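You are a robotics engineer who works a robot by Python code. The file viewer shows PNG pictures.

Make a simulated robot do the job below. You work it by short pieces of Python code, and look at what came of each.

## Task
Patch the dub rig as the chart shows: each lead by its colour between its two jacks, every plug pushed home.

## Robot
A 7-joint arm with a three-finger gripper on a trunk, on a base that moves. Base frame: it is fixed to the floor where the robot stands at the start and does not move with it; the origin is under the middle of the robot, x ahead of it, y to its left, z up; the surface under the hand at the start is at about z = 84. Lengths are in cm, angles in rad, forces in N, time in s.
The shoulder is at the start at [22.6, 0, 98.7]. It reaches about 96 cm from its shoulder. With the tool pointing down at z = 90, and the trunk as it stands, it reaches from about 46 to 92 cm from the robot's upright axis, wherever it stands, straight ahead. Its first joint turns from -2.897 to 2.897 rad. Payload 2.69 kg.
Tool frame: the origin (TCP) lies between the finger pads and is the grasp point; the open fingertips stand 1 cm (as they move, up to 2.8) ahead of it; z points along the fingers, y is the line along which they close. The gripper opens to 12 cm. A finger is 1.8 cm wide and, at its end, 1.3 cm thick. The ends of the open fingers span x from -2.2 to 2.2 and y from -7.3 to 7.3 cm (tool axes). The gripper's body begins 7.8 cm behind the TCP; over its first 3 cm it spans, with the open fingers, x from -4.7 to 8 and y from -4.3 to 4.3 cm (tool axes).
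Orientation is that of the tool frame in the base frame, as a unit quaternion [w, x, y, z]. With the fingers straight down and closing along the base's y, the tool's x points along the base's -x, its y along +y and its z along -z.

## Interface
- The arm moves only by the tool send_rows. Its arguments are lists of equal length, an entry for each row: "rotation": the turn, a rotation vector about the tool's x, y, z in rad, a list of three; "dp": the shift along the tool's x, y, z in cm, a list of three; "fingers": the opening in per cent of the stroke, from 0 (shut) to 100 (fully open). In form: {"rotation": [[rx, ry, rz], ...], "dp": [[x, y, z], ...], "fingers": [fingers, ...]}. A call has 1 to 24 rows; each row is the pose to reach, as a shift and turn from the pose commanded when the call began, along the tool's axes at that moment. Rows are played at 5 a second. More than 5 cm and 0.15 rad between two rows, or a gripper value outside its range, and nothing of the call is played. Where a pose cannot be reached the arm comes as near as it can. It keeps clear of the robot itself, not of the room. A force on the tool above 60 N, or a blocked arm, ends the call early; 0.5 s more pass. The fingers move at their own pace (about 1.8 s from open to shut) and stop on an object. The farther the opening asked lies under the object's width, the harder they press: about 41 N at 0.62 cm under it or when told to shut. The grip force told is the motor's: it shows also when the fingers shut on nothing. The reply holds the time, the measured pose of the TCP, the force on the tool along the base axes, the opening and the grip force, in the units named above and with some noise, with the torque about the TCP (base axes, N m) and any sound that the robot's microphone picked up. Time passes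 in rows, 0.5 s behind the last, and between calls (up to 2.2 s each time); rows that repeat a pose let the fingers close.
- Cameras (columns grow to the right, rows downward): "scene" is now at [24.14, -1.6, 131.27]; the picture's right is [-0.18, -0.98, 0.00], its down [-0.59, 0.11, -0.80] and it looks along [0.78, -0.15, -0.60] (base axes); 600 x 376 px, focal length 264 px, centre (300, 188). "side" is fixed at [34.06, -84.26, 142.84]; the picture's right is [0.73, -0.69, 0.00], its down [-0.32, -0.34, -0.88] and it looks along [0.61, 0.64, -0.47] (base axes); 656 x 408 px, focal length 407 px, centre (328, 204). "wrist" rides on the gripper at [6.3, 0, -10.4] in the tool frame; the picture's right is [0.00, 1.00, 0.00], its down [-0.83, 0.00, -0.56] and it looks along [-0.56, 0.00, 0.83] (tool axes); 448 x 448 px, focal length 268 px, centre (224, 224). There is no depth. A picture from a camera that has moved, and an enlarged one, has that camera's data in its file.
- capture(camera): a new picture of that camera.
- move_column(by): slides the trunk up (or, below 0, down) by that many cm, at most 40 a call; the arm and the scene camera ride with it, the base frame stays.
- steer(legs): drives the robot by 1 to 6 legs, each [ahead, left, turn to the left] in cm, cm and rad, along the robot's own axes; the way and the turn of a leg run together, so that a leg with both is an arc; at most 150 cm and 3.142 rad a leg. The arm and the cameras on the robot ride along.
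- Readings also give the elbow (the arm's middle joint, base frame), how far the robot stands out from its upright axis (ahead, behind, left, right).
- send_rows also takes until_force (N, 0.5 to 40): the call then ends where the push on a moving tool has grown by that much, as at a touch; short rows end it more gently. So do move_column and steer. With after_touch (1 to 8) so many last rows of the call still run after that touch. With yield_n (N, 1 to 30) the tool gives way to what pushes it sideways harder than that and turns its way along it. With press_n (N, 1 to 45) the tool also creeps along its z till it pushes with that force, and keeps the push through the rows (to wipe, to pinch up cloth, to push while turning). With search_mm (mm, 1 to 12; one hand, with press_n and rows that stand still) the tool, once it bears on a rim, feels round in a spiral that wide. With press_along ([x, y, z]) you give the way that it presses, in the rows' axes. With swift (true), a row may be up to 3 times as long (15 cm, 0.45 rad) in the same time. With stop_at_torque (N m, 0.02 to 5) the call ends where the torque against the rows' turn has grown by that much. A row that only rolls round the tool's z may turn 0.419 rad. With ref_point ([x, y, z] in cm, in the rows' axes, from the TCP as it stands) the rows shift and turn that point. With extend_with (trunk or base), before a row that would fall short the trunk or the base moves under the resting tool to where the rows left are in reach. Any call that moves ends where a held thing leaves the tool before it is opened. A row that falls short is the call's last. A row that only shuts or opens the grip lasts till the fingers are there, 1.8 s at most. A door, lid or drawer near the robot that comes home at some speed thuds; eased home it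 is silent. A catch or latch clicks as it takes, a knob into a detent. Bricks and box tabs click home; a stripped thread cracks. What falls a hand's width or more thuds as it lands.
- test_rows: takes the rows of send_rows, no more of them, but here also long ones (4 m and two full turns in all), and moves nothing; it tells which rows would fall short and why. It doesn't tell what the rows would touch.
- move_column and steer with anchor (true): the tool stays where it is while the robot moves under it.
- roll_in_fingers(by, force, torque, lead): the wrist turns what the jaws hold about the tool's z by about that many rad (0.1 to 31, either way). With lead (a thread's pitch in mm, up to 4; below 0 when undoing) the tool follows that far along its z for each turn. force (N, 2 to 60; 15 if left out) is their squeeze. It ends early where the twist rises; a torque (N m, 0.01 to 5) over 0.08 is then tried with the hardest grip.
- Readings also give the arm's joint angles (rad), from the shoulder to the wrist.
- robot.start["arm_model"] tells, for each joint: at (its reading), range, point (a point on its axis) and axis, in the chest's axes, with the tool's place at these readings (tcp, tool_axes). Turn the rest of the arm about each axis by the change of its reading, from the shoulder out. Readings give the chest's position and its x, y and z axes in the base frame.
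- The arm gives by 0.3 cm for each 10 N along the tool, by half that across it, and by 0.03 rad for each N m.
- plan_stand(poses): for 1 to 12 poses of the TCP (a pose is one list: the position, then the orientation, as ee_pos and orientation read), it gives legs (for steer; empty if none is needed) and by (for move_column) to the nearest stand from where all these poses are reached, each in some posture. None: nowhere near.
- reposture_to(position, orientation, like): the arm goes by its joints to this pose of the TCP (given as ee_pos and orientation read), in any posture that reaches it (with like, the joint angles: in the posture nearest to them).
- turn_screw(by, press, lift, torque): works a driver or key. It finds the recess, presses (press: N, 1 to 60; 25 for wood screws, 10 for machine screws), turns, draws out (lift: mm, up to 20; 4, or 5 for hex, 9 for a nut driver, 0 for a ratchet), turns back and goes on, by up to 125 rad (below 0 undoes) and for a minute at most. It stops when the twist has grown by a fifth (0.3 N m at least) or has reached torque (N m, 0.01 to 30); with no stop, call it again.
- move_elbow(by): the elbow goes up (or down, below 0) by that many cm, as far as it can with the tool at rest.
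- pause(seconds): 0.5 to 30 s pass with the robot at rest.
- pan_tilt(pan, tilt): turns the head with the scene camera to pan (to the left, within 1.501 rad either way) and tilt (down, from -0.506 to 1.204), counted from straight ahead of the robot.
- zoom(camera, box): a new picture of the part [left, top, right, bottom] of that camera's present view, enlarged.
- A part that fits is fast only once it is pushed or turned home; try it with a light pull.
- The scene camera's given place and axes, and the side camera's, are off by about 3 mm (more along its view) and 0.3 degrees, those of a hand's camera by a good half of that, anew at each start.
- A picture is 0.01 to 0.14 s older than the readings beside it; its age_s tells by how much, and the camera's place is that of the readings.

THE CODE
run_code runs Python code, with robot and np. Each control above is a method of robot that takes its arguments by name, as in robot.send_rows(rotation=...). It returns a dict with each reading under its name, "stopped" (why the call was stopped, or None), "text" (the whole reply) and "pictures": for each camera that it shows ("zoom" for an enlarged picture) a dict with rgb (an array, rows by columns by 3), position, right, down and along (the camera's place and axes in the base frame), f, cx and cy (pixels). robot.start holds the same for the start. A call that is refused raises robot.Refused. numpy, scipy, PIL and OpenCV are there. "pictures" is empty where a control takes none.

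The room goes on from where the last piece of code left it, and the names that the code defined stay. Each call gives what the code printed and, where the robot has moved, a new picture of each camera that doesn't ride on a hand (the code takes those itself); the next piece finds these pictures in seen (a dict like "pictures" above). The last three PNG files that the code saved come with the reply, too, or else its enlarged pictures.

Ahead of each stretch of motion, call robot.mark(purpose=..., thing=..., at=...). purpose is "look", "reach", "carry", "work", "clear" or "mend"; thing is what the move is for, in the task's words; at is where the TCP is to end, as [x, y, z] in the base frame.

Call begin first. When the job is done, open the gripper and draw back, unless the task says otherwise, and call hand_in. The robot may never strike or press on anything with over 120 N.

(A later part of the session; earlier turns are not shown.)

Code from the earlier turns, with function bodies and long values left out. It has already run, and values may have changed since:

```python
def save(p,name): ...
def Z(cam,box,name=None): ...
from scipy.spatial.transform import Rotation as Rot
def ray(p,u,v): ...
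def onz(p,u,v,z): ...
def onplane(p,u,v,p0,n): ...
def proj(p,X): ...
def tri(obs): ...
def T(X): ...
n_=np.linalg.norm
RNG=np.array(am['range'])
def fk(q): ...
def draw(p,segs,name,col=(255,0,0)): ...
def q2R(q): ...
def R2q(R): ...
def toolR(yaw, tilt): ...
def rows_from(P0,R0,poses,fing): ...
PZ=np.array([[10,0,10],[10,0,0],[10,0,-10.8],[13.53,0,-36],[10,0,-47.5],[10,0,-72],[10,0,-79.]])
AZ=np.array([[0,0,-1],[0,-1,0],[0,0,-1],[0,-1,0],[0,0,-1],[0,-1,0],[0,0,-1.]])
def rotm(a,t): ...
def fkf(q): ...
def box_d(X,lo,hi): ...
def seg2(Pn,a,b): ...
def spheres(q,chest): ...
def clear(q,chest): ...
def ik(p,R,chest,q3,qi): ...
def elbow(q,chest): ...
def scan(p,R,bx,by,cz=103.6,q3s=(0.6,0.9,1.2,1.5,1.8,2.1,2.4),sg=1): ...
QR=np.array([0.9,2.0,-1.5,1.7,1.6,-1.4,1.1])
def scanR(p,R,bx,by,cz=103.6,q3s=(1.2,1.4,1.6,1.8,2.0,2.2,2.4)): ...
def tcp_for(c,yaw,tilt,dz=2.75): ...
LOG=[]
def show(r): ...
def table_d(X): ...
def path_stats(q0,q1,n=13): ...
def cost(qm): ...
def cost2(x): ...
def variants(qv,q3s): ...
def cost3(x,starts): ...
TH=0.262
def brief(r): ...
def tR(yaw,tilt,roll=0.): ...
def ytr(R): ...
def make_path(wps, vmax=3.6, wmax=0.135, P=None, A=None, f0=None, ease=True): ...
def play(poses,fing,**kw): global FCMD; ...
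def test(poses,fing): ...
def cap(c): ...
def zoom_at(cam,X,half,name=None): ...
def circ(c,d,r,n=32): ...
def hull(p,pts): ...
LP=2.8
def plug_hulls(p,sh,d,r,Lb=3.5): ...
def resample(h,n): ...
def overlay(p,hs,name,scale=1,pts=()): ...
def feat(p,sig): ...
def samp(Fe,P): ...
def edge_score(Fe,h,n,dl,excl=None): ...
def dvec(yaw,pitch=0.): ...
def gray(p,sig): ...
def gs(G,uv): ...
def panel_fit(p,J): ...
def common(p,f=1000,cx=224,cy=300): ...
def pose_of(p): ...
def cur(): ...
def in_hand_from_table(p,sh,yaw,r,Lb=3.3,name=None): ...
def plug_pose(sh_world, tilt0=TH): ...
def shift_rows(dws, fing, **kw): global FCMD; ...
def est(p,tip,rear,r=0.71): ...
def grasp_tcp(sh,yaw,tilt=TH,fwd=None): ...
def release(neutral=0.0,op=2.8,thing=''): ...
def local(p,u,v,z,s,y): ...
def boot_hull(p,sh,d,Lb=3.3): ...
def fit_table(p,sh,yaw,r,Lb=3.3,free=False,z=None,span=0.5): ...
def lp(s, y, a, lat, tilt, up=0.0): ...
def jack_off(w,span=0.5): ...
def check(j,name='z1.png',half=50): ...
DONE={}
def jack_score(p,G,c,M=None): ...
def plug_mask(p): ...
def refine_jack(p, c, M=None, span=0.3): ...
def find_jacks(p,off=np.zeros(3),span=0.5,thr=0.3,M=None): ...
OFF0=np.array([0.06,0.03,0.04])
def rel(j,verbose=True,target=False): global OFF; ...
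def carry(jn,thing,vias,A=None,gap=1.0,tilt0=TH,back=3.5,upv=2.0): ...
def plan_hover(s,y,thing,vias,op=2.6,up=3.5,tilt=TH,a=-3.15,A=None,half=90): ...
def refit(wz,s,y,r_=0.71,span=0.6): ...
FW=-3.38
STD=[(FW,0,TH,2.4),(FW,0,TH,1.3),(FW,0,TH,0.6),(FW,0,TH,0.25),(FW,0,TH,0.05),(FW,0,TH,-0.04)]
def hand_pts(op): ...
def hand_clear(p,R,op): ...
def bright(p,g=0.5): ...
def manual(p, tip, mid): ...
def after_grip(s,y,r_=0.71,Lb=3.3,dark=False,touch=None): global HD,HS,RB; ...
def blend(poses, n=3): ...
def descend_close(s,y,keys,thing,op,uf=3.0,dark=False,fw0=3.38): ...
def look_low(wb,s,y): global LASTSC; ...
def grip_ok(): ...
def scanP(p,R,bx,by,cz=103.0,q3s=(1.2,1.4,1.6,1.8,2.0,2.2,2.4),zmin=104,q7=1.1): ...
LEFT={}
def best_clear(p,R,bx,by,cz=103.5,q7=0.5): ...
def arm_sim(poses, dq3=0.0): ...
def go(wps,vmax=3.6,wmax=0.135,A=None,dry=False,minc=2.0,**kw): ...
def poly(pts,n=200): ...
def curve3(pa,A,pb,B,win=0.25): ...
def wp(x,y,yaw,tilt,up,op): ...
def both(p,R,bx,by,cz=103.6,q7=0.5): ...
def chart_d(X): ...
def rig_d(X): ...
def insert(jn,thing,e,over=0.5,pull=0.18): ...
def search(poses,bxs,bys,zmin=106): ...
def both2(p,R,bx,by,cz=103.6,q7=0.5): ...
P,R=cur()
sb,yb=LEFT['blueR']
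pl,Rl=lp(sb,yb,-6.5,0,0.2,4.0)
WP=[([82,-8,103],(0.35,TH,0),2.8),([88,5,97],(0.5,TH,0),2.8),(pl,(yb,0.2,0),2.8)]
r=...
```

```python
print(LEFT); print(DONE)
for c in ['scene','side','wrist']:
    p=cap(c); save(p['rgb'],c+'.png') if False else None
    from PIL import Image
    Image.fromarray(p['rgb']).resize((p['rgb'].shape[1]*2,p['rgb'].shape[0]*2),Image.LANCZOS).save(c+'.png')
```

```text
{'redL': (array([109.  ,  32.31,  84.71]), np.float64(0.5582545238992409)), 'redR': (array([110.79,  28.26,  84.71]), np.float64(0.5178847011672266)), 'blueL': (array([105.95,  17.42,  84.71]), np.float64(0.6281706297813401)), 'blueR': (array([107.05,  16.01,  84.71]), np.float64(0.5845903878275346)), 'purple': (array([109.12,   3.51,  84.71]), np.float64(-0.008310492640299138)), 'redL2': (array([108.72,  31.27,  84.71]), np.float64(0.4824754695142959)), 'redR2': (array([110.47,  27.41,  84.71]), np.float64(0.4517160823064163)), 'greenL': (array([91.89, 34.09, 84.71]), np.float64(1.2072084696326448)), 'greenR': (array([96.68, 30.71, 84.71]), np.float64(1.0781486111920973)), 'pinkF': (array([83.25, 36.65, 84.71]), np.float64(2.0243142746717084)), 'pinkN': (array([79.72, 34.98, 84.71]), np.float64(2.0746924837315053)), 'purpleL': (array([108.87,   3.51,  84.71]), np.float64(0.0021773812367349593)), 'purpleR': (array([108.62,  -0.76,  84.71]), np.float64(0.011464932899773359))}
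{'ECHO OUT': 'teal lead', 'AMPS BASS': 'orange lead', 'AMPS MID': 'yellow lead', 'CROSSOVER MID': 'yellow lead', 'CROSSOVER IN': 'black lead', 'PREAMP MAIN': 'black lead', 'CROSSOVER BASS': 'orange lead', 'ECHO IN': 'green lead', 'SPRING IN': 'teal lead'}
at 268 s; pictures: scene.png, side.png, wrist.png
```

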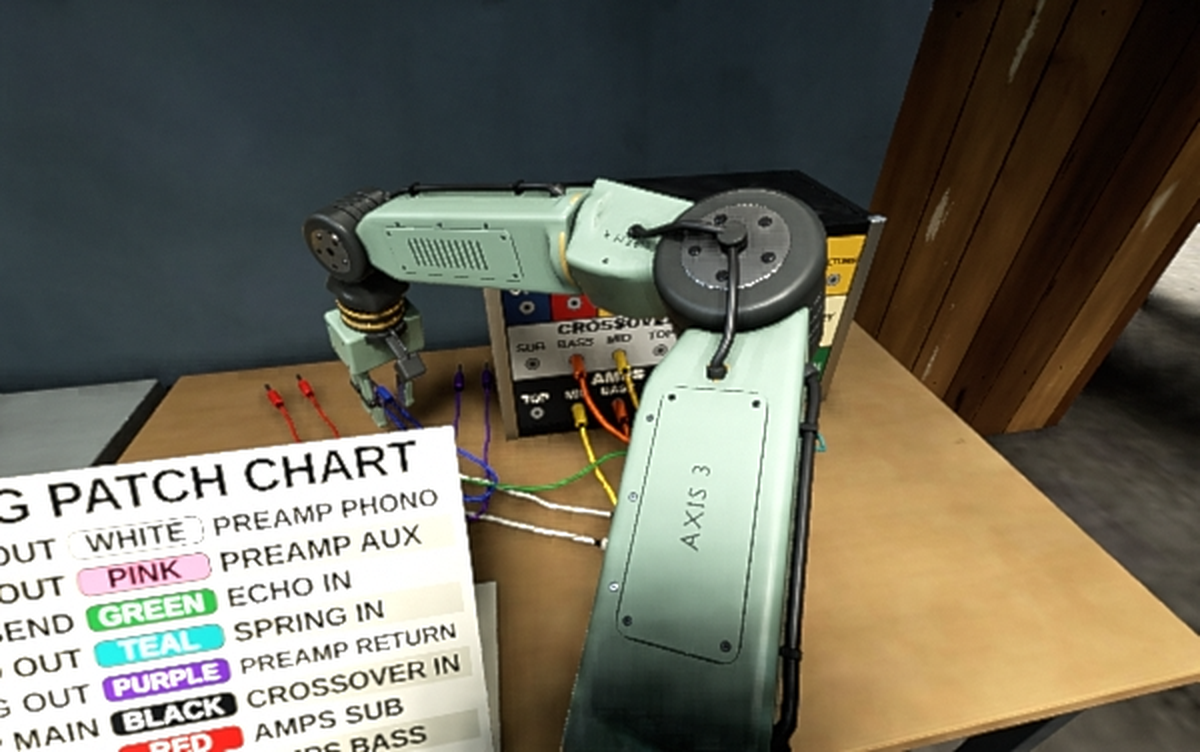

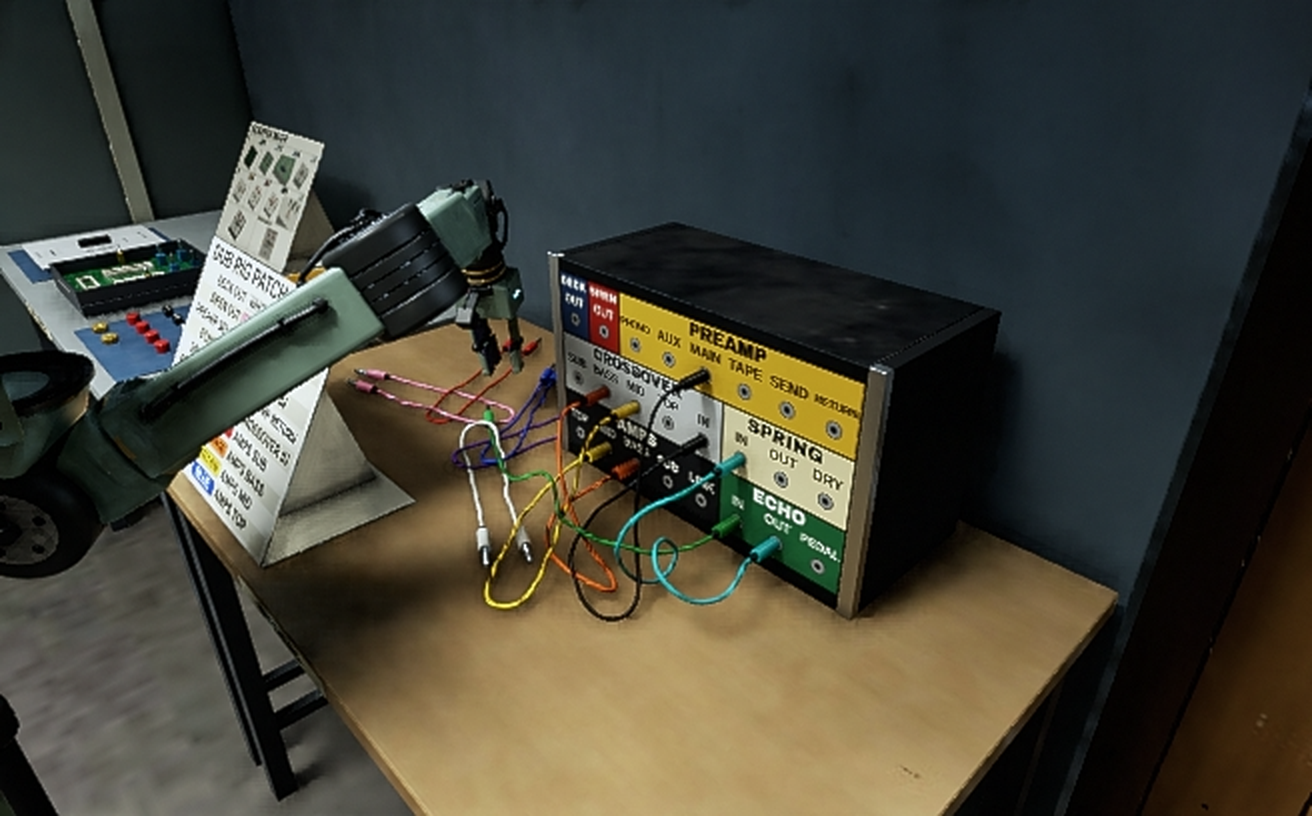

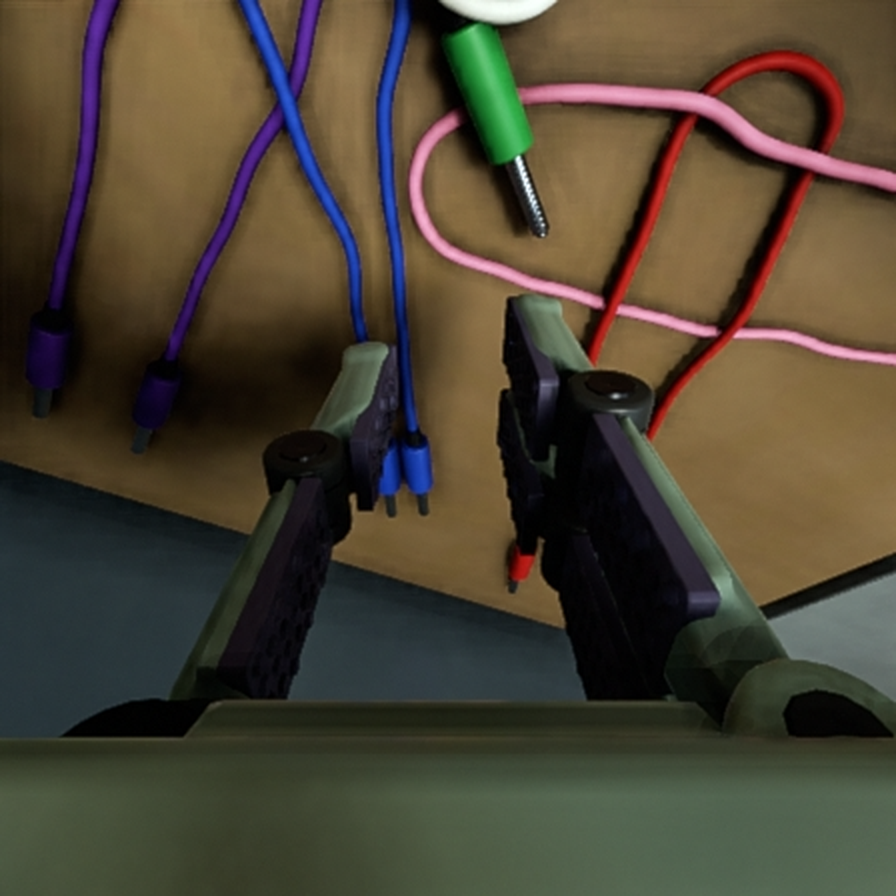

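```python
print(STD,FW,TH,LP,OFF0)
z=zoom_at('wrist',np.array([103,14.5,84.5]),110,'z1.png')
```

```text
[(-3.38, 0, 0.262, 2.4), (-3.38, 0, 0.262, 1.3), (-3.38, 0, 0.262, 0.6), (-3.38, 0, 0.262, 0.25), (-3.38, 0, 0.262, 0.05), (-3.38, 0, 0.262, -0.04)] -3.38 0.262 2.8 [0.06 0.03 0.04]
at 268 s; pictures: z1.png
```

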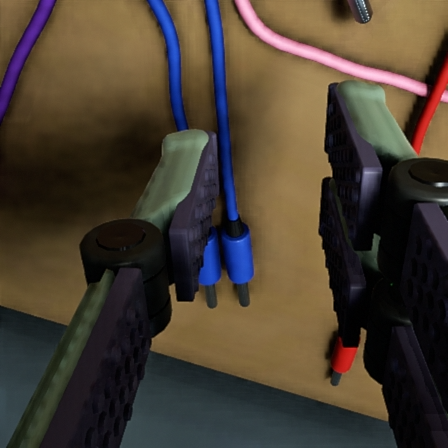

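```python
w=cap('wrist');print(sb,yb)
for nm,pts in dict(R=[(360,335),(357,290),(350,245),(325,195),(300,140)],L=[(412,425),(406,380),(402,320),(398,260),(388,200),(385,130)]).items():
    print(nm,[local(w,u/2,v/2,84.2,sb,yb).round(2).tolist() for u,v in pts])
print('L plug',[local(w,u/2,v/2,84.71,sb,yb).round(2).tolist() for u,v in [(424,514),(414,440)]],'R plug',[local(w,u/2,v/2,84.71,sb,yb).round(2).tolist() for u,v in [(392,516)]])
pl,Rl=lp(sb,yb,-6.7,-0.6,0.15,3.0)
print(pl);go([(pl,(yb,0.15,0),2.8)],dry=True)
pl,Rl=lp(sb,yb,FW,0,TH,0.0)
go([(pl,(yb,TH,0),2.8)],dry=True,minc=0)
print(arm_sim(make_path([(pl,(yb,TH,0),2.8)])[0])[0].round(1))
```

```text
[107.05  16.01  84.71] 0.5845903878275346
R [[-10.01, -0.5], [-12.14, -0.36], [-13.98, -0.38], [-15.76, -0.98], [-17.45, -1.47]]
L [[-4.6, 1.4], [-7.54, 1.27], [-10.76, 1.29], [-13.4, 1.31], [-15.6, 1.12], [-17.74, 1.21]]
L plug [[2.38, 1.79], [-4.06, 1.5]] R plug [[2.59, -0.1]]
[101.75  11.87  90.14]
rows 5 hand rig/chart [ 7.2 15. ] arm chart/rig [6.5 1.4] elbow z end 114.4
TOO CLOSE [[10.4, 5.7, 119.9], [10.6, 4.4, 118.6], [8.6, 2.6, 116.6], [7.3, 1.7, 115.0], [6.5, 1.4, 114.4]]
rows 6 hand rig/chart [ 7.3 14.8] arm chart/rig [5.5 1.4] elbow z end 112.5
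[[ 10.3   5.7 119.9]
 [ 10.4   4.7 118.6]
 [  9.1   3.1 116.7]
 [  7.6   2.  114.7]
 [  6.2   1.5 113.1]
 [  5.5   1.4 112.5]]
at 268 s; pictures: scene, side
```

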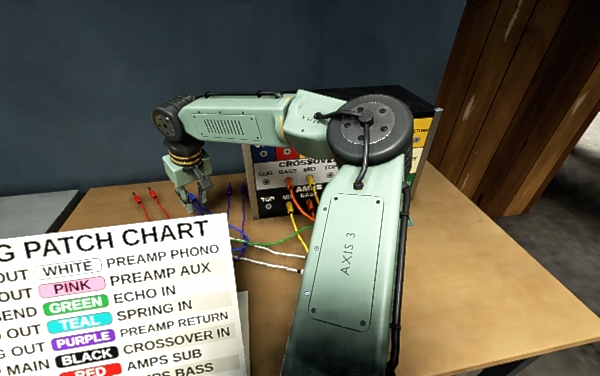

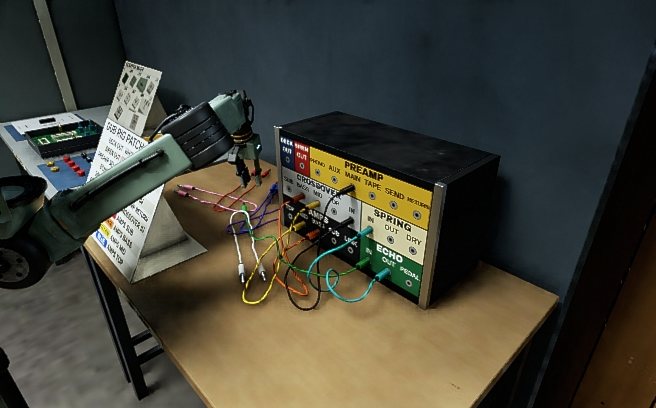

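```python
pl,Rl=lp(sb,yb,FW,0,TH,0.0)
pl2,Rl2=lp(sb,yb,-10,-1.5,0.12,0.0)
print(LOG[-1]['chest position'],LOG[-1]['joint angles'])
for bx,by in [(13.1,-4.9),(13.1,-2),(16,-4.9),(16,-2),(10,-4.9),(10,-2),(19,-5),(19,-8)]:
    print(bx,by,both2(pl,Rl,bx,by,103.4),'|',both2(pl2,Rl2,bx,by,103.4))
```

```text
[25.99, -5.06, 103.48] [0.604, 2.075, -1.712, 1.621, 1.974, -1.18, 0.391]
13.1 -4.9 [(106, 6.2, 1.0), (110, 5.7, 1.2), (113, 5.1, 1.7), (116, 4.8, 2.5), (118, 4.7, 3.5), (120, 4.9, 4.7)] | [(107, 9.0, -0.3), (111, 8.8, -0.1), (115, 8.0, 0.4), (118, 7.5, 1.2), (121, 7.3, 2.1)]
13.1 -2 [(106, 5.2, 1.3), (110, 4.9, 1.5), (114, 4.5, 2.1), (116, 4.2, 2.9), (119, 4.5, 4.0), (120, 4.7, 5.2)] | [(107, 7.8, 0.0), (111, 7.8, 0.3), (115, 7.1, 0.8), (118, 6.8, 1.6), (121, 6.9, 2.6)]
16 -4.9 [(107, 6.9, -0.3), (111, 7.5, -0.1), (115, 7.5, 0.6), (118, 7.1, 1.7), (121, 6.9, 3.0)] | [(107, 9.1, -1.2), (112, 9.8, -0.9), (117, 10.1, -0.3), (120, 9.8, 0.7)]
16 -2 [(107, 5.7, 0.0), (111, 6.3, 0.3), (115, 6.4, 1.0), (119, 6.2, 2.2), (121, 6.4, 3.6)] | [(107, 7.8, -0.9), (112, 8.7, -0.5), (117, 9.0, 0.1), (121, 8.9, 1.2)]
10 -4.9 [(106, 2.0, 2.7), (109, 1.7, 2.8), (111, 1.1, 3.2), (113, 0.8, 3.7), (115, 0.7, 4.5), (116, 1.1, 5.3)] | [(107, 6.0, 0.8), (110, 5.8, 1.0), (113, 5.1, 1.4), (116, 4.7, 1.9), (118, 4.5, 2.6), (119, 4.5, 3.5)]
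10 -2 [(106, 1.5, 2.9), (109, 1.1, 3.0), (112, 0.8, 3.4), (114, 0.4, 4.0), (116, 0.8, 4.8), (117, 1.0, 5.7)] | [(107, 5.2, 1.1), (110, 5.0, 1.3), (113, 4.3, 1.7), (116, 4.0, 2.3), (118, 4.1, 3.0), (120, 4.5, 3.8)]
19 -5 [(107, 7.0, -1.5), (112, 7.6, -1.1), (116, 7.7, -0.3), (120, 7.3, 1.2)] | [(107, 8.7, -2.1), (113, 9.4, -1.7), (118, 9.7, -0.9), (122, 9.6, 0.4)]
19 -8 [(107, 8.6, -1.8), (112, 9.0, -1.5), (116, 9.0, -0.7), (119, 8.5, 0.7)] | [(107, 10.2, -2.4), (113, 10.8, -2.1), (118, 11.0, -1.3), (122, 10.7, 0.0)]
at 268 s; pictures: none, as the robot has not moved
```

```python
robot.mark(purpose='reach',thing='blue lead',at=lp(sb,yb,FW,0,TH,0)[0].tolist())
r=brief(robot.move_elbow(by=4))
pl,Rl=lp(sb,yb,-7.5,-1.4,0.13,2.6)
go([(pl,(yb,0.13,0),2.8)],dry=True)
print(arm_sim(make_path([(pl,(yb,0.13,0),2.8),(lp(sb,yb,-7.5,-1.4,0.13,0)[0],(yb,0.13,0),2.8),(lp(sb,yb,FW,0,TH,0)[0],(yb,TH,0),2.8)])[0])[0].round(1))
```

```text
t 268.2 p [92.63, 10.65, 94.12] ytr [0.583, 0.263, -0.002] F [-0.3, 0.0, -0.3] T [-0.02, 0.01, 0.02] w 2.78 0.0 
   q [ 0.59  2.16 -1.8   1.62  2.07 -1.11  0.35] elbow [63.66, -19.26, 122.4] cz 103.41 clr [10.5  5.8]  
rows 5 hand rig/chart [ 7.  14.9] arm chart/rig [6.7 1.3] elbow z end 115.6
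TOO CLOSE [[10.6, 5.6, 122.1], [10.7, 4.7, 120.5], [8.7, 2.8, 118.2], [7.4, 1.6, 116.3], [6.7, 1.3, 115.6]]
[[ 10.7   5.8 122.1]
 [ 10.6   5.  120.5]
 [  8.4   3.  118.1]
 [  6.7   1.3 115.6]
 [  6.2   1.  114.4]
 [  5.4   1.6 114. ]
 [  5.2   1.8 113.8]]
at 268 s; pictures: scene, side
```

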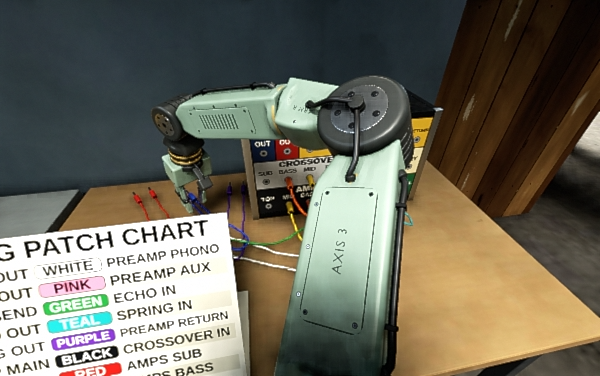

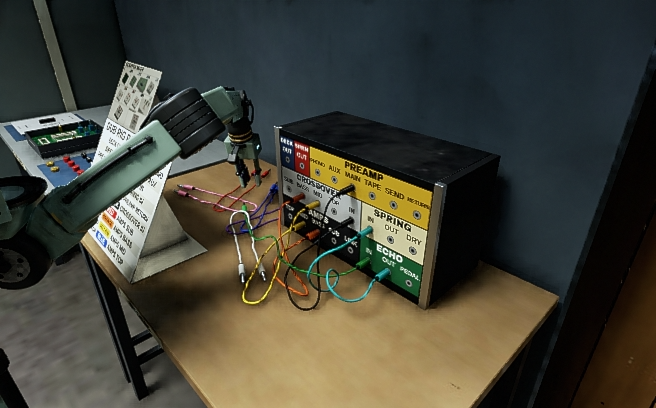

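```python
print(r['text'])
print(RNG)
def sim_from(q,c,poses):
    out=[]
    for p,Rr in poses:
        for it in range(20):
            pp,RR,F=fkf(q);e=np.r_[p-pp-c,30*Rot.from_matrix(Rr@RR.T).as_rotvec()]
            if n_(e)<0.02: break
            Jm=np.zeros((6,7))
            for i in range(7):
                ax=F[i][0]@AZ[i];o=F[i][0]@PZ[i]+F[i][1];Jm[:3,i]=np.cross(ax,pp-o);Jm[3:,i]=30*ax
            q=np.clip(q+Jm.T@np.linalg.solve(Jm@Jm.T+np.eye(6)*1.0,e),RNG[:,0],RNG[:,1])
        out.append((*clear(q,c),elbow(q,c)[2],n_(e)))
    return np.array(out),q
def sim_base(d,poses,dz=0):
    q=np.array(LOG[-1]['joint angles'],float);P,R=cur();c=P-fkf(q)[0]
    for k in range(1,5):
        o,q=sim_from(q,c+np.array([d[0],d[1],dz])*k/4,[(P,R)])
    return sim_from(q,c+np.array([d[0],d[1],dz]),poses)
path=make_path([(pl,(yb,0.13,0),2.8),(lp(sb,yb,-7.5,-1.4,0.13,0)[0],(yb,0.13,0),2.8),(lp(sb,yb,FW,0,TH,0)[0],(yb,TH,0),2.8)])[0]
for dx in (0,-1,-2,-3,-4):
    print(dx,[(dy,)+tuple(sim_base((dx,dy),path)[0][:,:2].min(0).round(1).tolist()) for dy in (-3,0,3,6,9)])
```

```text
time_s: 268.2
ee_pos: [92.63, 10.65, 94.12]
orientation: [0.126, -0.285, 0.95, 0.037]
wrist_force: [-0.3, 0.0, -0.3]
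ft_torque: [-0.02, 0.01, 0.02]
width: 2.78
grasp_force: 0.0
joint angles: [0.586, 2.157, -1.798, 1.62, 2.068, -1.108, 0.353]
elbow: [63.66, -19.26, 122.4]
trunk travel left (down, up): [-61.0, 0.3]
robot x, y, heading: [13.1, -4.92, 0.007]
stands out: [82.2, 30.6, 30.6, 30.6]
chest position: [25.97, -5.01, 103.41]
chest axes: [[1.0, 0.0045, 0.0001], [-0.0045, 1.0, -0.0001], [-0.0001, 0.0001, 1.0]]
head pan, tilt: [-0.185, 0.646]
[[-2.86  2.86]
 [-1.15  2.16]
 [-2.57  2.57]
 [ 0.03  2.57]
 [-2.86  2.86]
 [-2.01  2.01]
 [-3.    3.  ]]
0 [(-3, 5.6, 0.6), (0, 5.2, 1.0), (3, 4.6, 1.4), (6, 3.6, 1.8), (9, 2.6, 2.3)]
-1 [(-3, 4.4, 1.1), (0, 4.0, 1.4), (3, 3.4, 1.8), (6, 2.5, 2.2), (9, 1.5, 2.7)]
-2 [(-3, 3.0, 1.5), (0, 2.8, 1.8), (3, 2.2, 2.2), (6, 1.4, 2.6), (9, 0.4, 3.0)]
-3 [(-3, 1.5, 2.1), (0, 1.4, 2.3), (3, 1.0, 2.6), (6, 0.2, 2.9), (9, -0.7, 3.3)]
-4 [(-3, -0.1, 2.6), (0, -0.0, 2.7), (3, -0.4, 3.0), (6, -1.1, 3.3), (9, -1.9, 3.7)]
at 268 s; pictures: none, as the robot has not moved
```

```python
for nm,(p_,R_) in dict(hov=lp(sb,yb,-6.5,-1.4,0.2,3.5),land=lp(sb,yb,-6.5,-1.4,0.2,0),land13=lp(sb,yb,-6.5,-1.4,0.13,0),pick=lp(sb,yb,FW,0,TH,0)).items():
    print(nm,p_);scanP(p_,R_,13.1,-4.9,103.4,q3s=(1.7,1.9,2.1,2.3,2.5),q7=0.4)
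```

```text
hov [102.35  11.32  90.72]
    [ 0.34  1.84 -1.7   1.11  1.83 -1.38  0.17] elbow [ 69.79 -13.29 112.5 ] clear [7.6  0.54]
    [ 0.31  1.95 -1.9   1.11  2.04 -1.27  0.12] elbow [ 69.   -12.17 115.78] clear [7.28 1.43]
    [ 0.26  2.05 -2.1   1.11  2.24 -1.18  0.06] elbow [ 68.18 -10.47 118.54] clear [7.19 2.47]
    [ 0.19  2.14 -2.3   1.11  2.43 -1.1  -0.02] elbow [ 67.37  -8.42 120.7 ] clear [7.33 3.54]
land [102.35  11.32  87.22]
    [ 0.35  1.78 -1.7   1.14  1.78 -1.35  0.19] elbow [ 70.15 -13.79 110.42] clear [7.67 0.21]
    [ 0.32  1.9  -1.9   1.14  1.98 -1.23  0.15] elbow [ 69.53 -12.67 113.92] clear [7.02 0.72]
    [ 0.27  2.   -2.1   1.14  2.18 -1.13  0.09] elbow [ 68.82 -10.93 116.88] clear [6.68 1.49]
    [ 0.2   2.09 -2.3   1.14  2.39 -1.05  0.01] elbow [ 68.1   -8.79 119.21] clear [6.45 2.37]
    [ 0.12  2.16 -2.5   1.14  2.59 -0.99 -0.08] elbow [ 67.4   -6.44 120.95] clear [6.51 3.35]
land13 [102.35  11.32  87.1 ]
    [ 0.29  1.77 -1.7   1.04  1.79 -1.43  0.15] elbow [ 70.69 -11.82 109.98] clear [5.91 0.26]
    [ 0.27  1.87 -1.9   1.04  1.99 -1.33  0.11] elbow [ 70.14 -10.88 113.08] clear [5.28 0.76]
    [ 0.22  1.97 -2.1   1.04  2.19 -1.24  0.06] elbow [ 69.5   -9.38 115.75] clear [4.97 1.52]
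    [ 0.16  2.05 -2.3   1.04  2.38 -1.16 -0.01] elbow [ 68.84  -7.5  117.9 ] clear [4.75 2.57]
    [ 0.08  2.11 -2.5   1.04  2.58 -1.11 -0.09] elbow [ 68.18  -5.38 119.52] clear [4.85 3.73]
pick [104.18  14.21  87.31]
    [ 0.29  1.76 -1.7   1.07  1.75 -1.3   0.19] elbow [ 70.75 -11.62 109.89] clear [5.73 1.16]
    [ 0.26  1.88 -1.9   1.07  1.96 -1.19  0.15] elbow [ 70.16 -10.65 113.12] clear [5.12 1.68]
    [ 0.21  1.97 -2.1   1.07  2.17 -1.09  0.1 ] elbow [ 69.49  -9.09 115.89] clear [4.8  2.46]
    [ 0.15  2.06 -2.3   1.07  2.37 -1.01  0.02] elbow [ 68.77  -7.15 118.11] clear [4.67 3.51]
    [ 0.07  2.12 -2.5   1.07  2.58 -0.95 -0.07] elbow [ 68.05  -4.96 119.78] clear [4.91 4.68]
at 268 s; pictures: none, as the robot has not moved
```

```python
ph,Rh=lp(sb,yb,-7.0,-1.4,0.2,3.8)
q0=np.array(LOG[-1]['joint angles'],float);P,R=cur();c0=P-fkf(q0)[0]
qh,e=ik(ph,Rh,c0,-2.32,np.array([0.19,2.14,-2.3,1.11,2.43,-1.1,-0.02]));print(qh,e,c0)
for t in np.linspace(0,1,7):
    q=q0+(qh-q0)*t;pp,RR,_=fkf(q);print((pp+c0).round(1),ytr(RR).round(2),np.round(clear(q,c0),1),elbow(q,c0).round(0))
path=make_path([(lp(sb,yb,-7.0,-1.4,0.2,0)[0],(yb,0.2,0),2.8),(lp(sb,yb,FW,0,TH,0)[0],(yb,TH,0),2.8)],P=ph,A=(yb,0.2,0))[0]
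print(sim_from(qh,c0,path)[0].round(1))
print('R2q' in globals())
```

```text
[ 0.2   2.16 -2.32  1.14  2.46 -1.09 -0.02] 0.00045836819620898766 [ 25.93  -4.88 103.4 ]
[92.7 10.5 94.1] [ 0.58  0.26 -0.  ] [10.4  5.9] [ 63. -19. 123.]
[94.1 10.5 92.9] [0.57 0.23 0.01] [10.7  5.2] [ 64. -17. 122.]
[95.5 10.6 91.9] [0.57 0.21 0.02] [10.7  4.7] [ 65. -16. 122.]
[97.  10.6 91.1] [0.57 0.19 0.02] [9.8 3.8] [ 66. -14. 122.]
[98.6 10.7 90.7] [0.57 0.18 0.02] [9.  3.5] [ 66. -12. 122.]
[100.3  10.8  90.7] [0.58 0.19 0.01] [8.3 3.6] [ 67. -10. 122.]
[101.9  11.   91. ] [0.58 0.2  0.  ] [7.8 3.8] [ 67.  -9. 122.]
[[  7.7   3.5 121.3   0. ]
 [  7.2   2.8 120.6   0. ]
 [  6.3   3.  119.7   0. ]
 [  5.2   3.6 118.9   0. ]
 [  4.8   3.7 118.7   0. ]]
True
at 268 s; pictures: none, as the robot has not moved
```

```python
robot.mark(purpose='reach',thing='blue lead',at=lp(sb,yb,FW,0,TH,0)[0].tolist())
r=brief(robot.reposture_to(position=ph.tolist(),orientation=[float(x) for x in R2q(Rh)],like=qh.tolist()))
wz=zoom_at('wrist',sb-dvec(yb)*5,110,'z1.png')
```

```text
t 269.6 p [101.8, 11.07, 91.0] ytr [0.583, 0.201, 0.0] F [-0.9, -0.2, -0.5] T [-0.01, 0.01, 0.03] w 2.78 0.1 
   q [ 0.35  1.94 -1.84  1.15  1.99 -1.29  0.15] elbow [69.21, -13.34, 115.33] cz 103.44 clr [8.  0.8]
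at 270 s; pictures: scene, side, z1.png
```

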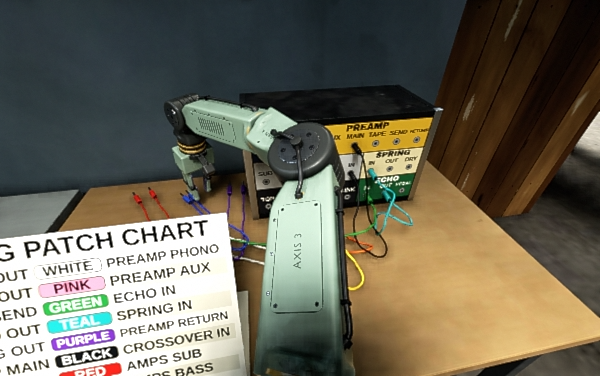

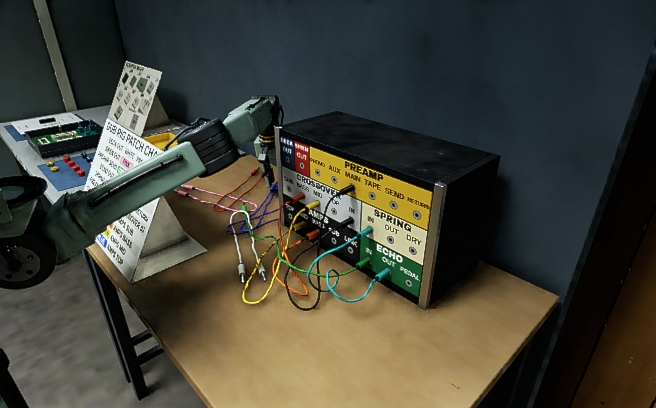

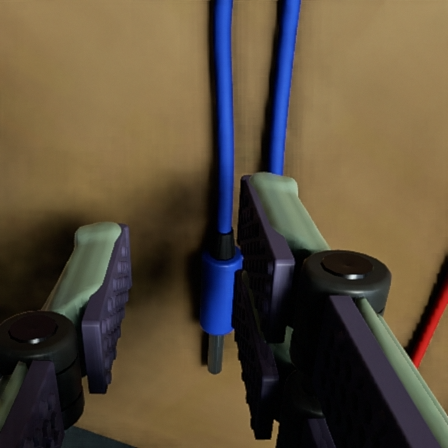

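```python
a=zoom_at('side',np.array([92.7,-3.3,112.7]),45,'z2.png')
r=brief(robot.move_elbow(by=6.5))
b=zoom_at('side',np.array([92.7,-3.3,112.7]),45,'z3.png')
wz=zoom_at('wrist',sb-dvec(yb)*5,110,'z1.png')
```

```text
t 270.8 p [101.93, 10.98, 91.07] ytr [0.586, 0.207, 0.0] F [-0.1, -0.2, 0.2] T [0.0, -0.03, -0.01] w 2.78 0.1 
   q [ 0.22  2.16 -2.29  1.15  2.44 -1.09 -0.01] elbow [67.13, -9.04, 121.26] cz 103.15 clr [7.9 3.4]
at 271 s; pictures: scene, side, z2.png, z3.png, z1.png
```

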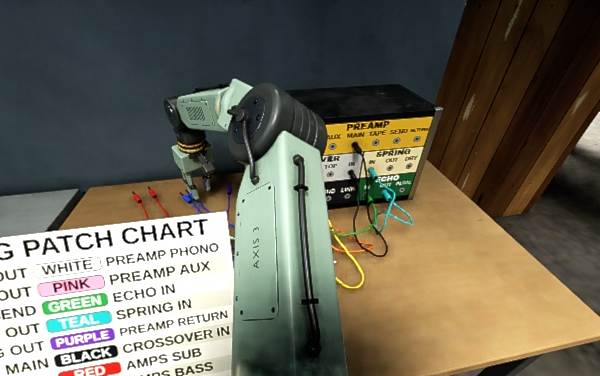

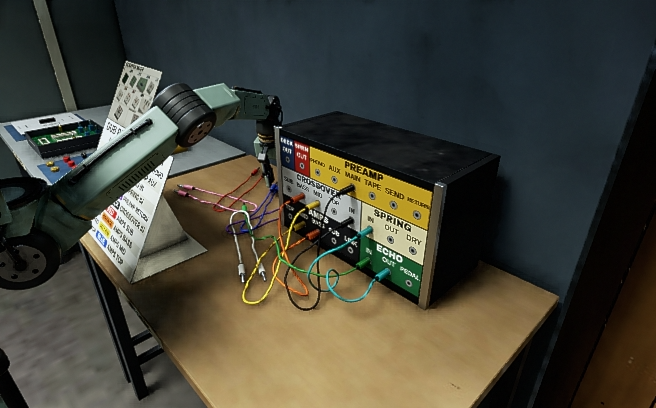

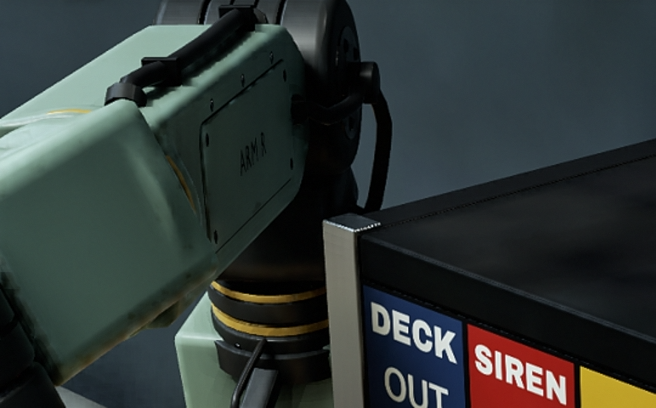

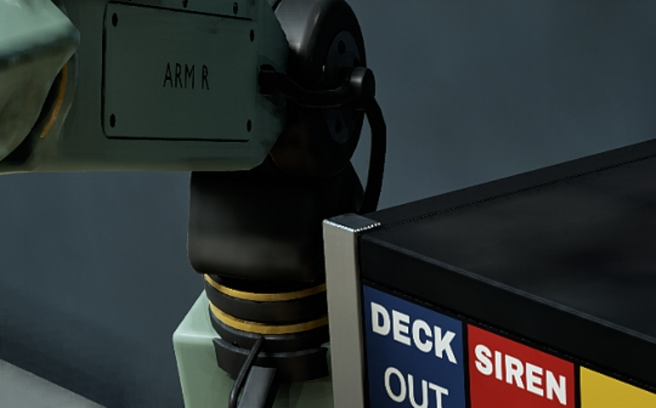

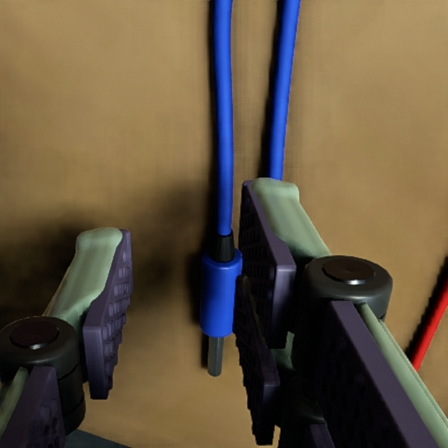

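```python
sb,yb=refit(wz,sb,yb,span=0.3)
im=np.asarray(wz['rgb']).astype(float);m=(im[...,2]>im[...,0]+35)&(im[...,2]>70)
from scipy import ndimage
for v in (2,30,60,90,120,150,170,200,225):
    lab,n=ndimage.label(m[v]);o=[]
    for k in range(1,n+1):
        u=np.where(lab==k)[0]
        if len(u)>6: o.append((local(wz,u.min(),v,84.2,sb,yb).round(2).tolist(),round(local(wz,u.max()+1,v,84.2,sb,yb)[1],2)))
    print(v,o)
P,R=cur();print('TCP local',(P-sb)@dvec(yb),(P-sb)@np.array([-np.sin(yb),np.cos(yb),0]))
wf=cap('wrist');save(wf,'z2.png')
```

```text
plug [106.9   15.85  84.71] 0.616 score 8.5
2 [([-11.14, -0.16], np.float64(0.27)), ([-11.09, 1.6], np.float64(2.01))]
30 [([-10.49, -0.18], np.float64(0.27)), ([-10.44, 1.59], np.float64(2.01))]
60 [([-9.75, -0.14], np.float64(0.3)), ([-9.7, 1.58], np.float64(1.99))]
90 [([-8.94, -0.07], np.float64(0.35)), ([-8.9, 1.57], np.float64(2.0))]
120 [([-8.08, -0.03], np.float64(0.41)), ([-8.03, 1.59], np.float64(2.0))]
150 [([-7.14, 0.02], np.float64(0.48)), ([-7.09, 1.58], np.float64(2.01))]
170 [([-6.47, 0.03], np.float64(0.47)), ([-6.42, 1.64], np.float64(2.05))]
200 [([-5.38, 0.08], np.float64(0.51))]
225 [([-4.41, 0.07], np.float64(0.48))]
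TCP local -6.912814281037708 -1.0226121345406887
at 271 s; pictures: z1.png, z2.png
```

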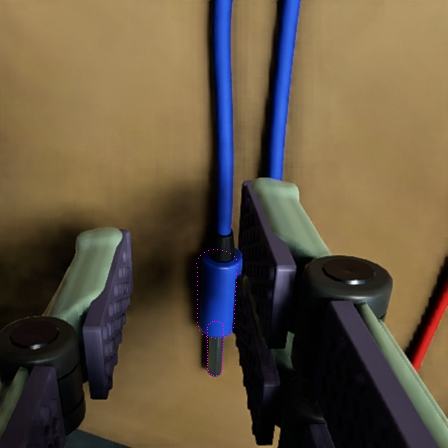

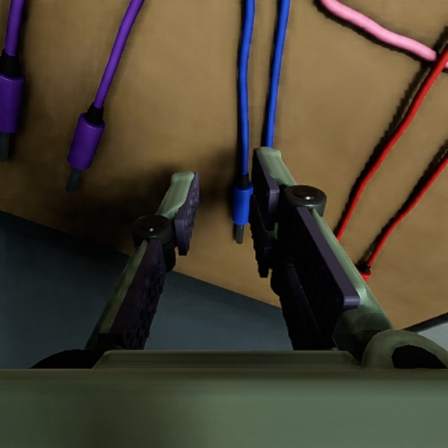

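```python
P,R=pose_of(wz)
for u,v in [(298,188),(252,186),(241,195)]:
    o,d=ray(wz,u,v);o=R.T@(o-P);d=R.T@d;print((o+d*(2.7-o[2])/d[2]).round(2))
sf,yf=sb.copy(),yb
s2,y2=manual(wz,(215,376),(222,258));print(s2,y2)
```

```text
[1.83 2.72 2.7 ]
[1.88 1.6  2.7 ]
[1.66 1.34 2.7 ]
[106.9   15.95  84.71] 0.5907742953390285
at 271 s; pictures: none, as the robot has not moved
```

```python
sb,yb=s2,0.595
keys=[(-7.5,-1.25,0.14,2.2),(-7.8,-1.28,0.11,1.0),(-7.8,-1.28,0.11,0.45),(-7.8,-1.28,0.11,0.15),(-7.8,-1.28,0.11,0.03)]
poses=blend([lp(sf,yf,*k) for k in keys],1);print(test(poses,[2.8/12*100]*5),arm_sim(poses)[0].round(1).tolist())
r=play(poses,[2.8/12*100]*5,until_force=3)
wz=zoom_at('wrist',sb-dvec(yb)*6,110,'z1.png')
```

```text
every row is in reach [[6.7, 3.0, 120.0], [6.0, 2.7, 119.3], [5.9, 2.6, 119.1], [5.8, 2.5, 119.0], [5.8, 2.5, 118.9]]
t 273.1 p [101.47, 10.32, 87.46] ytr [0.614, 0.104, -0.002] F [0.2, 0.7, 0.4] T [0.04, 0.0, 0.01] w 2.78 0.0 
   q [ 0.22  2.03 -2.18  1.08  2.28 -1.22  0.01] elbow [69.12, -9.3, 117.31] cz 103.24 clr [5.9 1.6] ["joints allow a turn about the tool's z of: [3.142, -3.142]", "stopped in row 5: the force on the tool changed by as much as was asked; the commanded pose now lies on the row's line, as far along as the tool got"] STOP:stopped in row 5: the force on the tool changed by as much as was asked; the commanded pose now lies on the row's line, as far along as the tool got
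at 273 s; pictures: scene, side, z1.png
```

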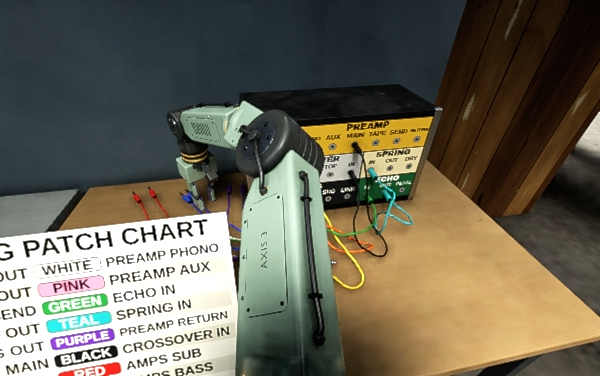

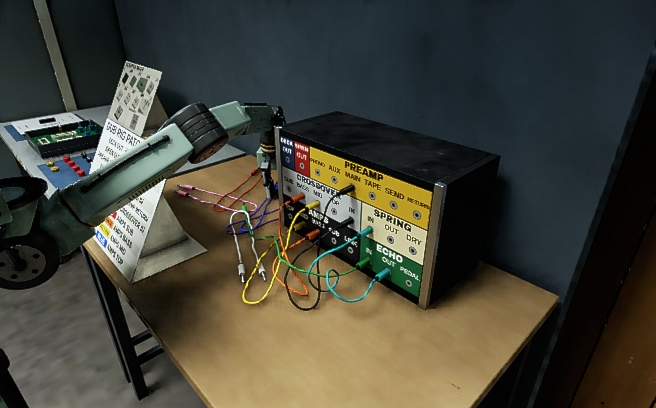

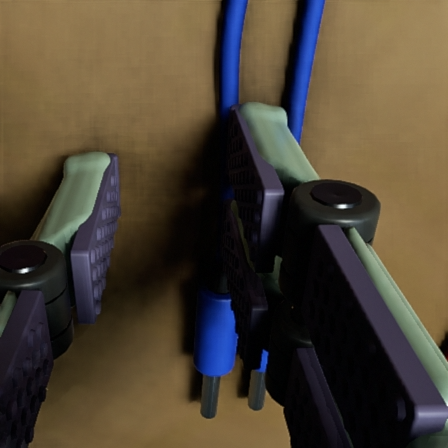

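```python
l=np.array([-np.sin(yf),np.cos(yf),0]);f=dvec(yf)
r=shift_rows([l*0.2+[0,0,0.0],l*0.23+[0,0,-0.2],l*0.28+[0,0,-0.36]],2.8/12*100,until_force=5)
wz=zoom_at('wrist',sb-dvec(yb)*6,110,'z1.png');print(pose_of(wz)[0])
```

```text
t 274.1 p [101.08, 10.66, 87.12] ytr [0.614, 0.109, -0.001] F [0.5, -0.2, 3.2] T [0.05, 0.04, 0.0] w 2.78 0.0 
   q [ 0.26  1.99 -2.09  1.1   2.18 -1.25  0.05] elbow [69.48, -10.42, 116.05] cz 103.28 clr [6.2 1.2] ["joints allow a turn about the tool's z of: [3.142, -3.142]"] 
[101.03  10.7   87.34]
at 274 s; pictures: scene, side, z1.png
```

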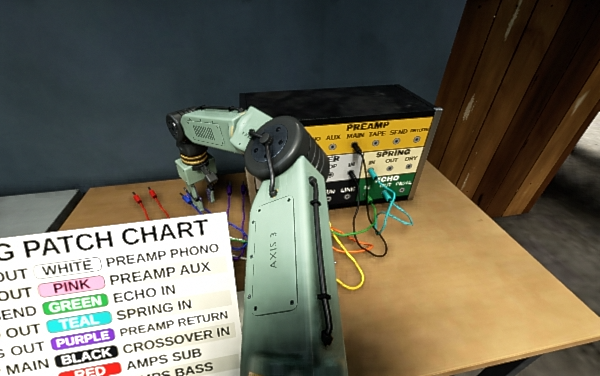

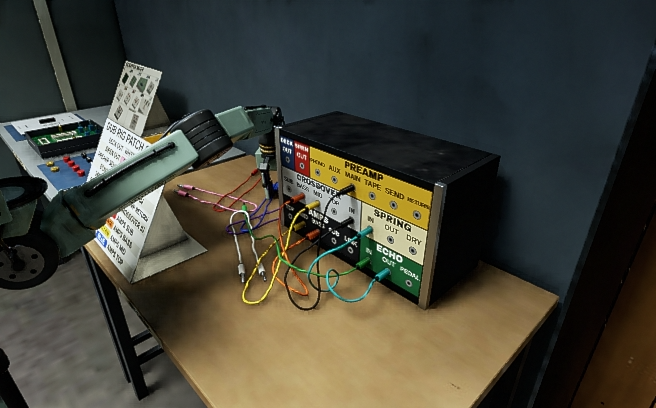

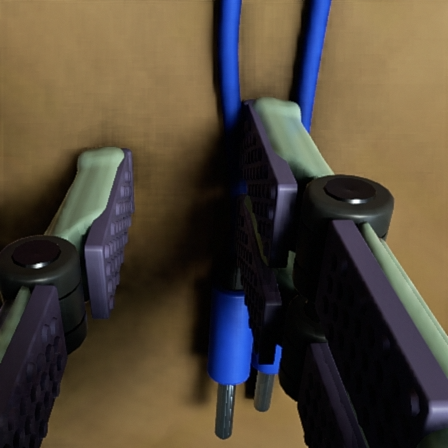

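```python
r=shift_rows([l*0.4+[0,0,0.03],l*1.0+[0,0,-0.03],l*1.6+[0,0,-0.05]],2.8/12*100,until_force=6)
wz=zoom_at('wrist',sb-dvec(yb)*4,110,'z1.png');print(pose_of(wz)[0])
```

```text
t 275.3 p [100.24, 11.83, 87.01] ytr [0.614, 0.106, -0.002] F [0.1, -0.5, 1.3] T [0.05, -0.04, 0.0] w 2.78 0.0 
   q [ 0.28  1.95 -1.99  1.13  2.08 -1.28  0.12] elbow [69.69, -11.24, 115.51] cz 103.42 clr [6.5 1.7] ["joints allow a turn about the tool's z of: [2.967, -3.142]"] 
[100.18  11.73  87.12]
at 275 s; pictures: scene, side, z1.png
```

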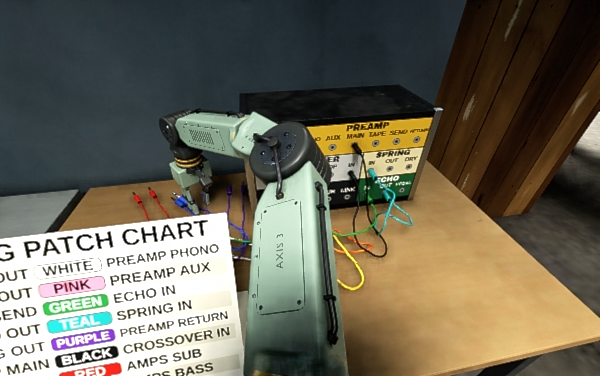

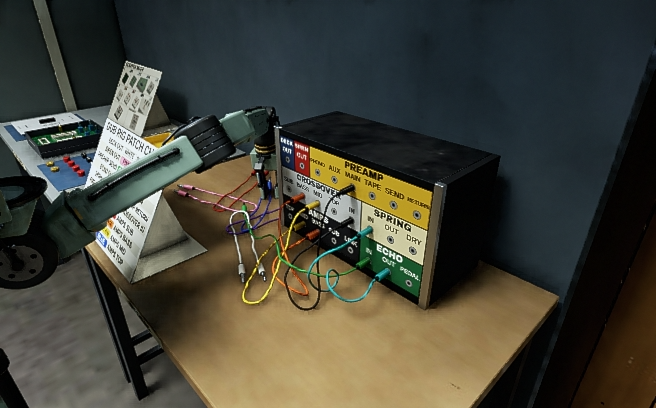

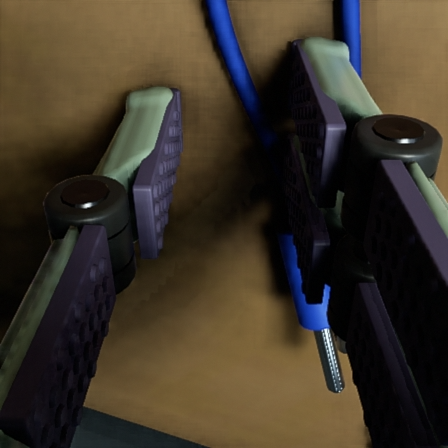

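```python
wz=bright(zoom_at('wrist',sb-dvec(yb)*2+l*1.5,90),0.6);save(wz,'z1.png')
a=zoom_at('scene',sb-dvec(yb)*2+l*1.5,28,'z2.png')
b=zoom_at('side',sb-dvec(yb)*4+l*1.5,28,'z3.png')
```

```text
at 275 s; pictures: z1.png, z2.png, z3.png
```

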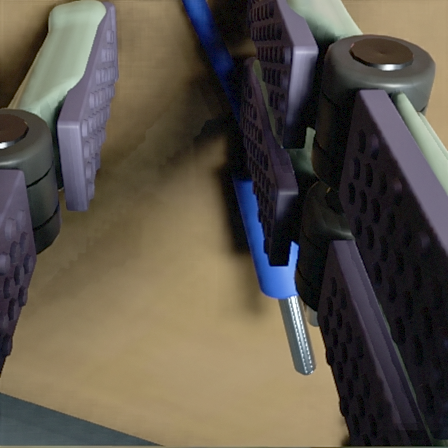

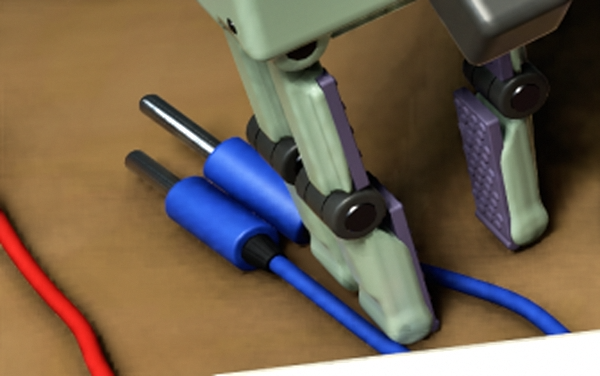

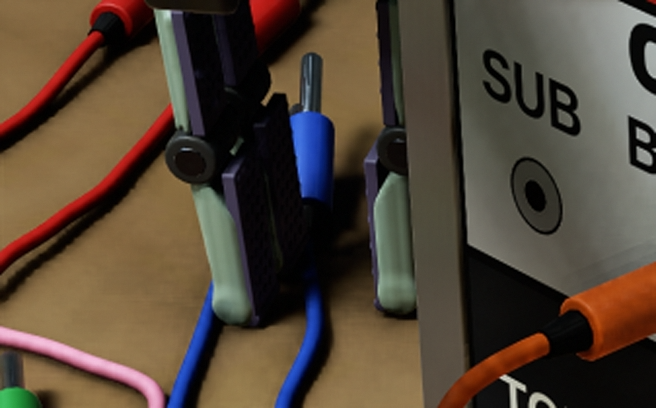

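```python
robot.mark(purpose='mend',thing='blue lead',at=(cur()[0]-l*2.5).tolist())
r=brief(robot.move_elbow(by=5))
r=shift_rows([-l*0.8,-l*1.8,-l*2.5],2.8/12*100,until_force=6)
wz=bright(zoom_at('wrist',sb-dvec(yb)*2,90),0.6);save(wz,'z1.png')
a=zoom_at('scene',sb-dvec(yb)*2+l*1.0,28,'z2.png')
```

```text
t 276.5 p [100.23, 11.85, 86.98] ytr [0.614, 0.106, -0.002] F [0.4, -1.0, 2.5] T [0.05, -0.03, -0.06] w 2.78 0.1 
   q [ 0.14  2.12 -2.37  1.13  2.46 -1.12 -0.02] elbow [68.12, -7.48, 119.89] cz 103.37 clr [6.1 3.9]  
t 278.1 p [101.68, 10.02, 87.14] ytr [0.615, 0.104, 0.003] F [-1.4, 1.0, 4.2] T [0.18, 0.02, 0.05] w 2.78 0.2 
   q [ 0.2   2.06 -2.28  1.08  2.38 -1.18 -0.04] elbow [68.5, -8.57, 118.14] cz 103.45 clr [5.9 1.6] ["joints allow a turn about the tool's z of: [3.142, -3.142]"]
at 279 s; pictures: scene, side, z1.png, z2.png
```

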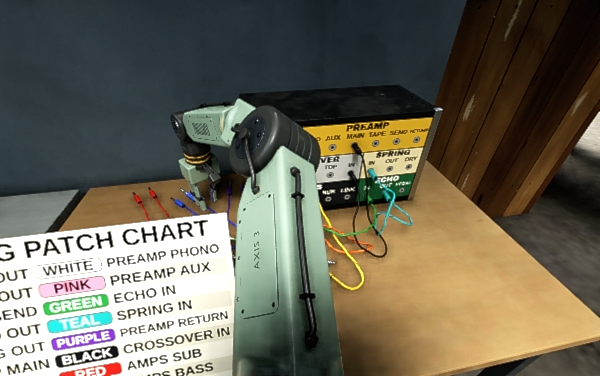

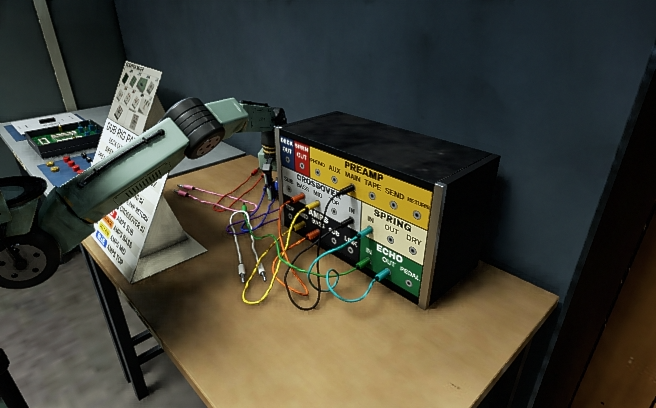

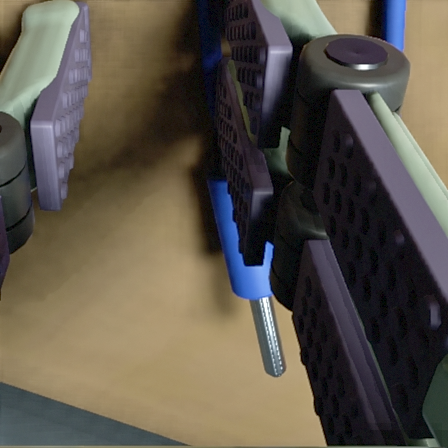

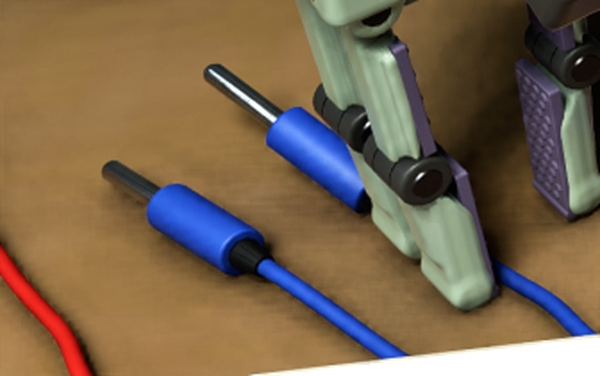

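```python
P,R=cur()
robot.mark(purpose='reach',thing='blue lead',at=lp(sb,yb,FW,0,TH,0)[0].tolist())
ph,Rh=lp(sb,yb,-3.6,-0.1,TH,2.8)
r=go([(P+[0,0,1.4]+f*0.2,(0.62,0.14,0),2.8),(ph,(0.68,TH,0),2.8)],minc=1.2)
wz=zoom_at('wrist',sb-dvec(yb)*2,90,'z1.png')
a=zoom_at('scene',sb-dvec(yb)*2+l*1.0,28,'z2.png')
```

```text
rows 4 hand rig/chart [ 6.1 23.6] arm chart/rig [5.7 1.9] elbow z end 118.9
t 282.5 p [103.96, 13.82, 90.04] ytr [0.667, 0.26, -0.003] F [-0.1, -0.9, -1.0] T [-0.02, 0.02, 0.0] w 2.78 0.0 
   q [ 0.24  2.   -2.05  1.06  2.18 -1.14  0.  ] elbow [69.26, -9.57, 117.0] cz 103.46 clr [5.9 2.2] ["joints allow a turn about the tool's z of: [3.142, -2.967]"]
at 282 s; pictures: scene, side, z1.png, z2.png
```

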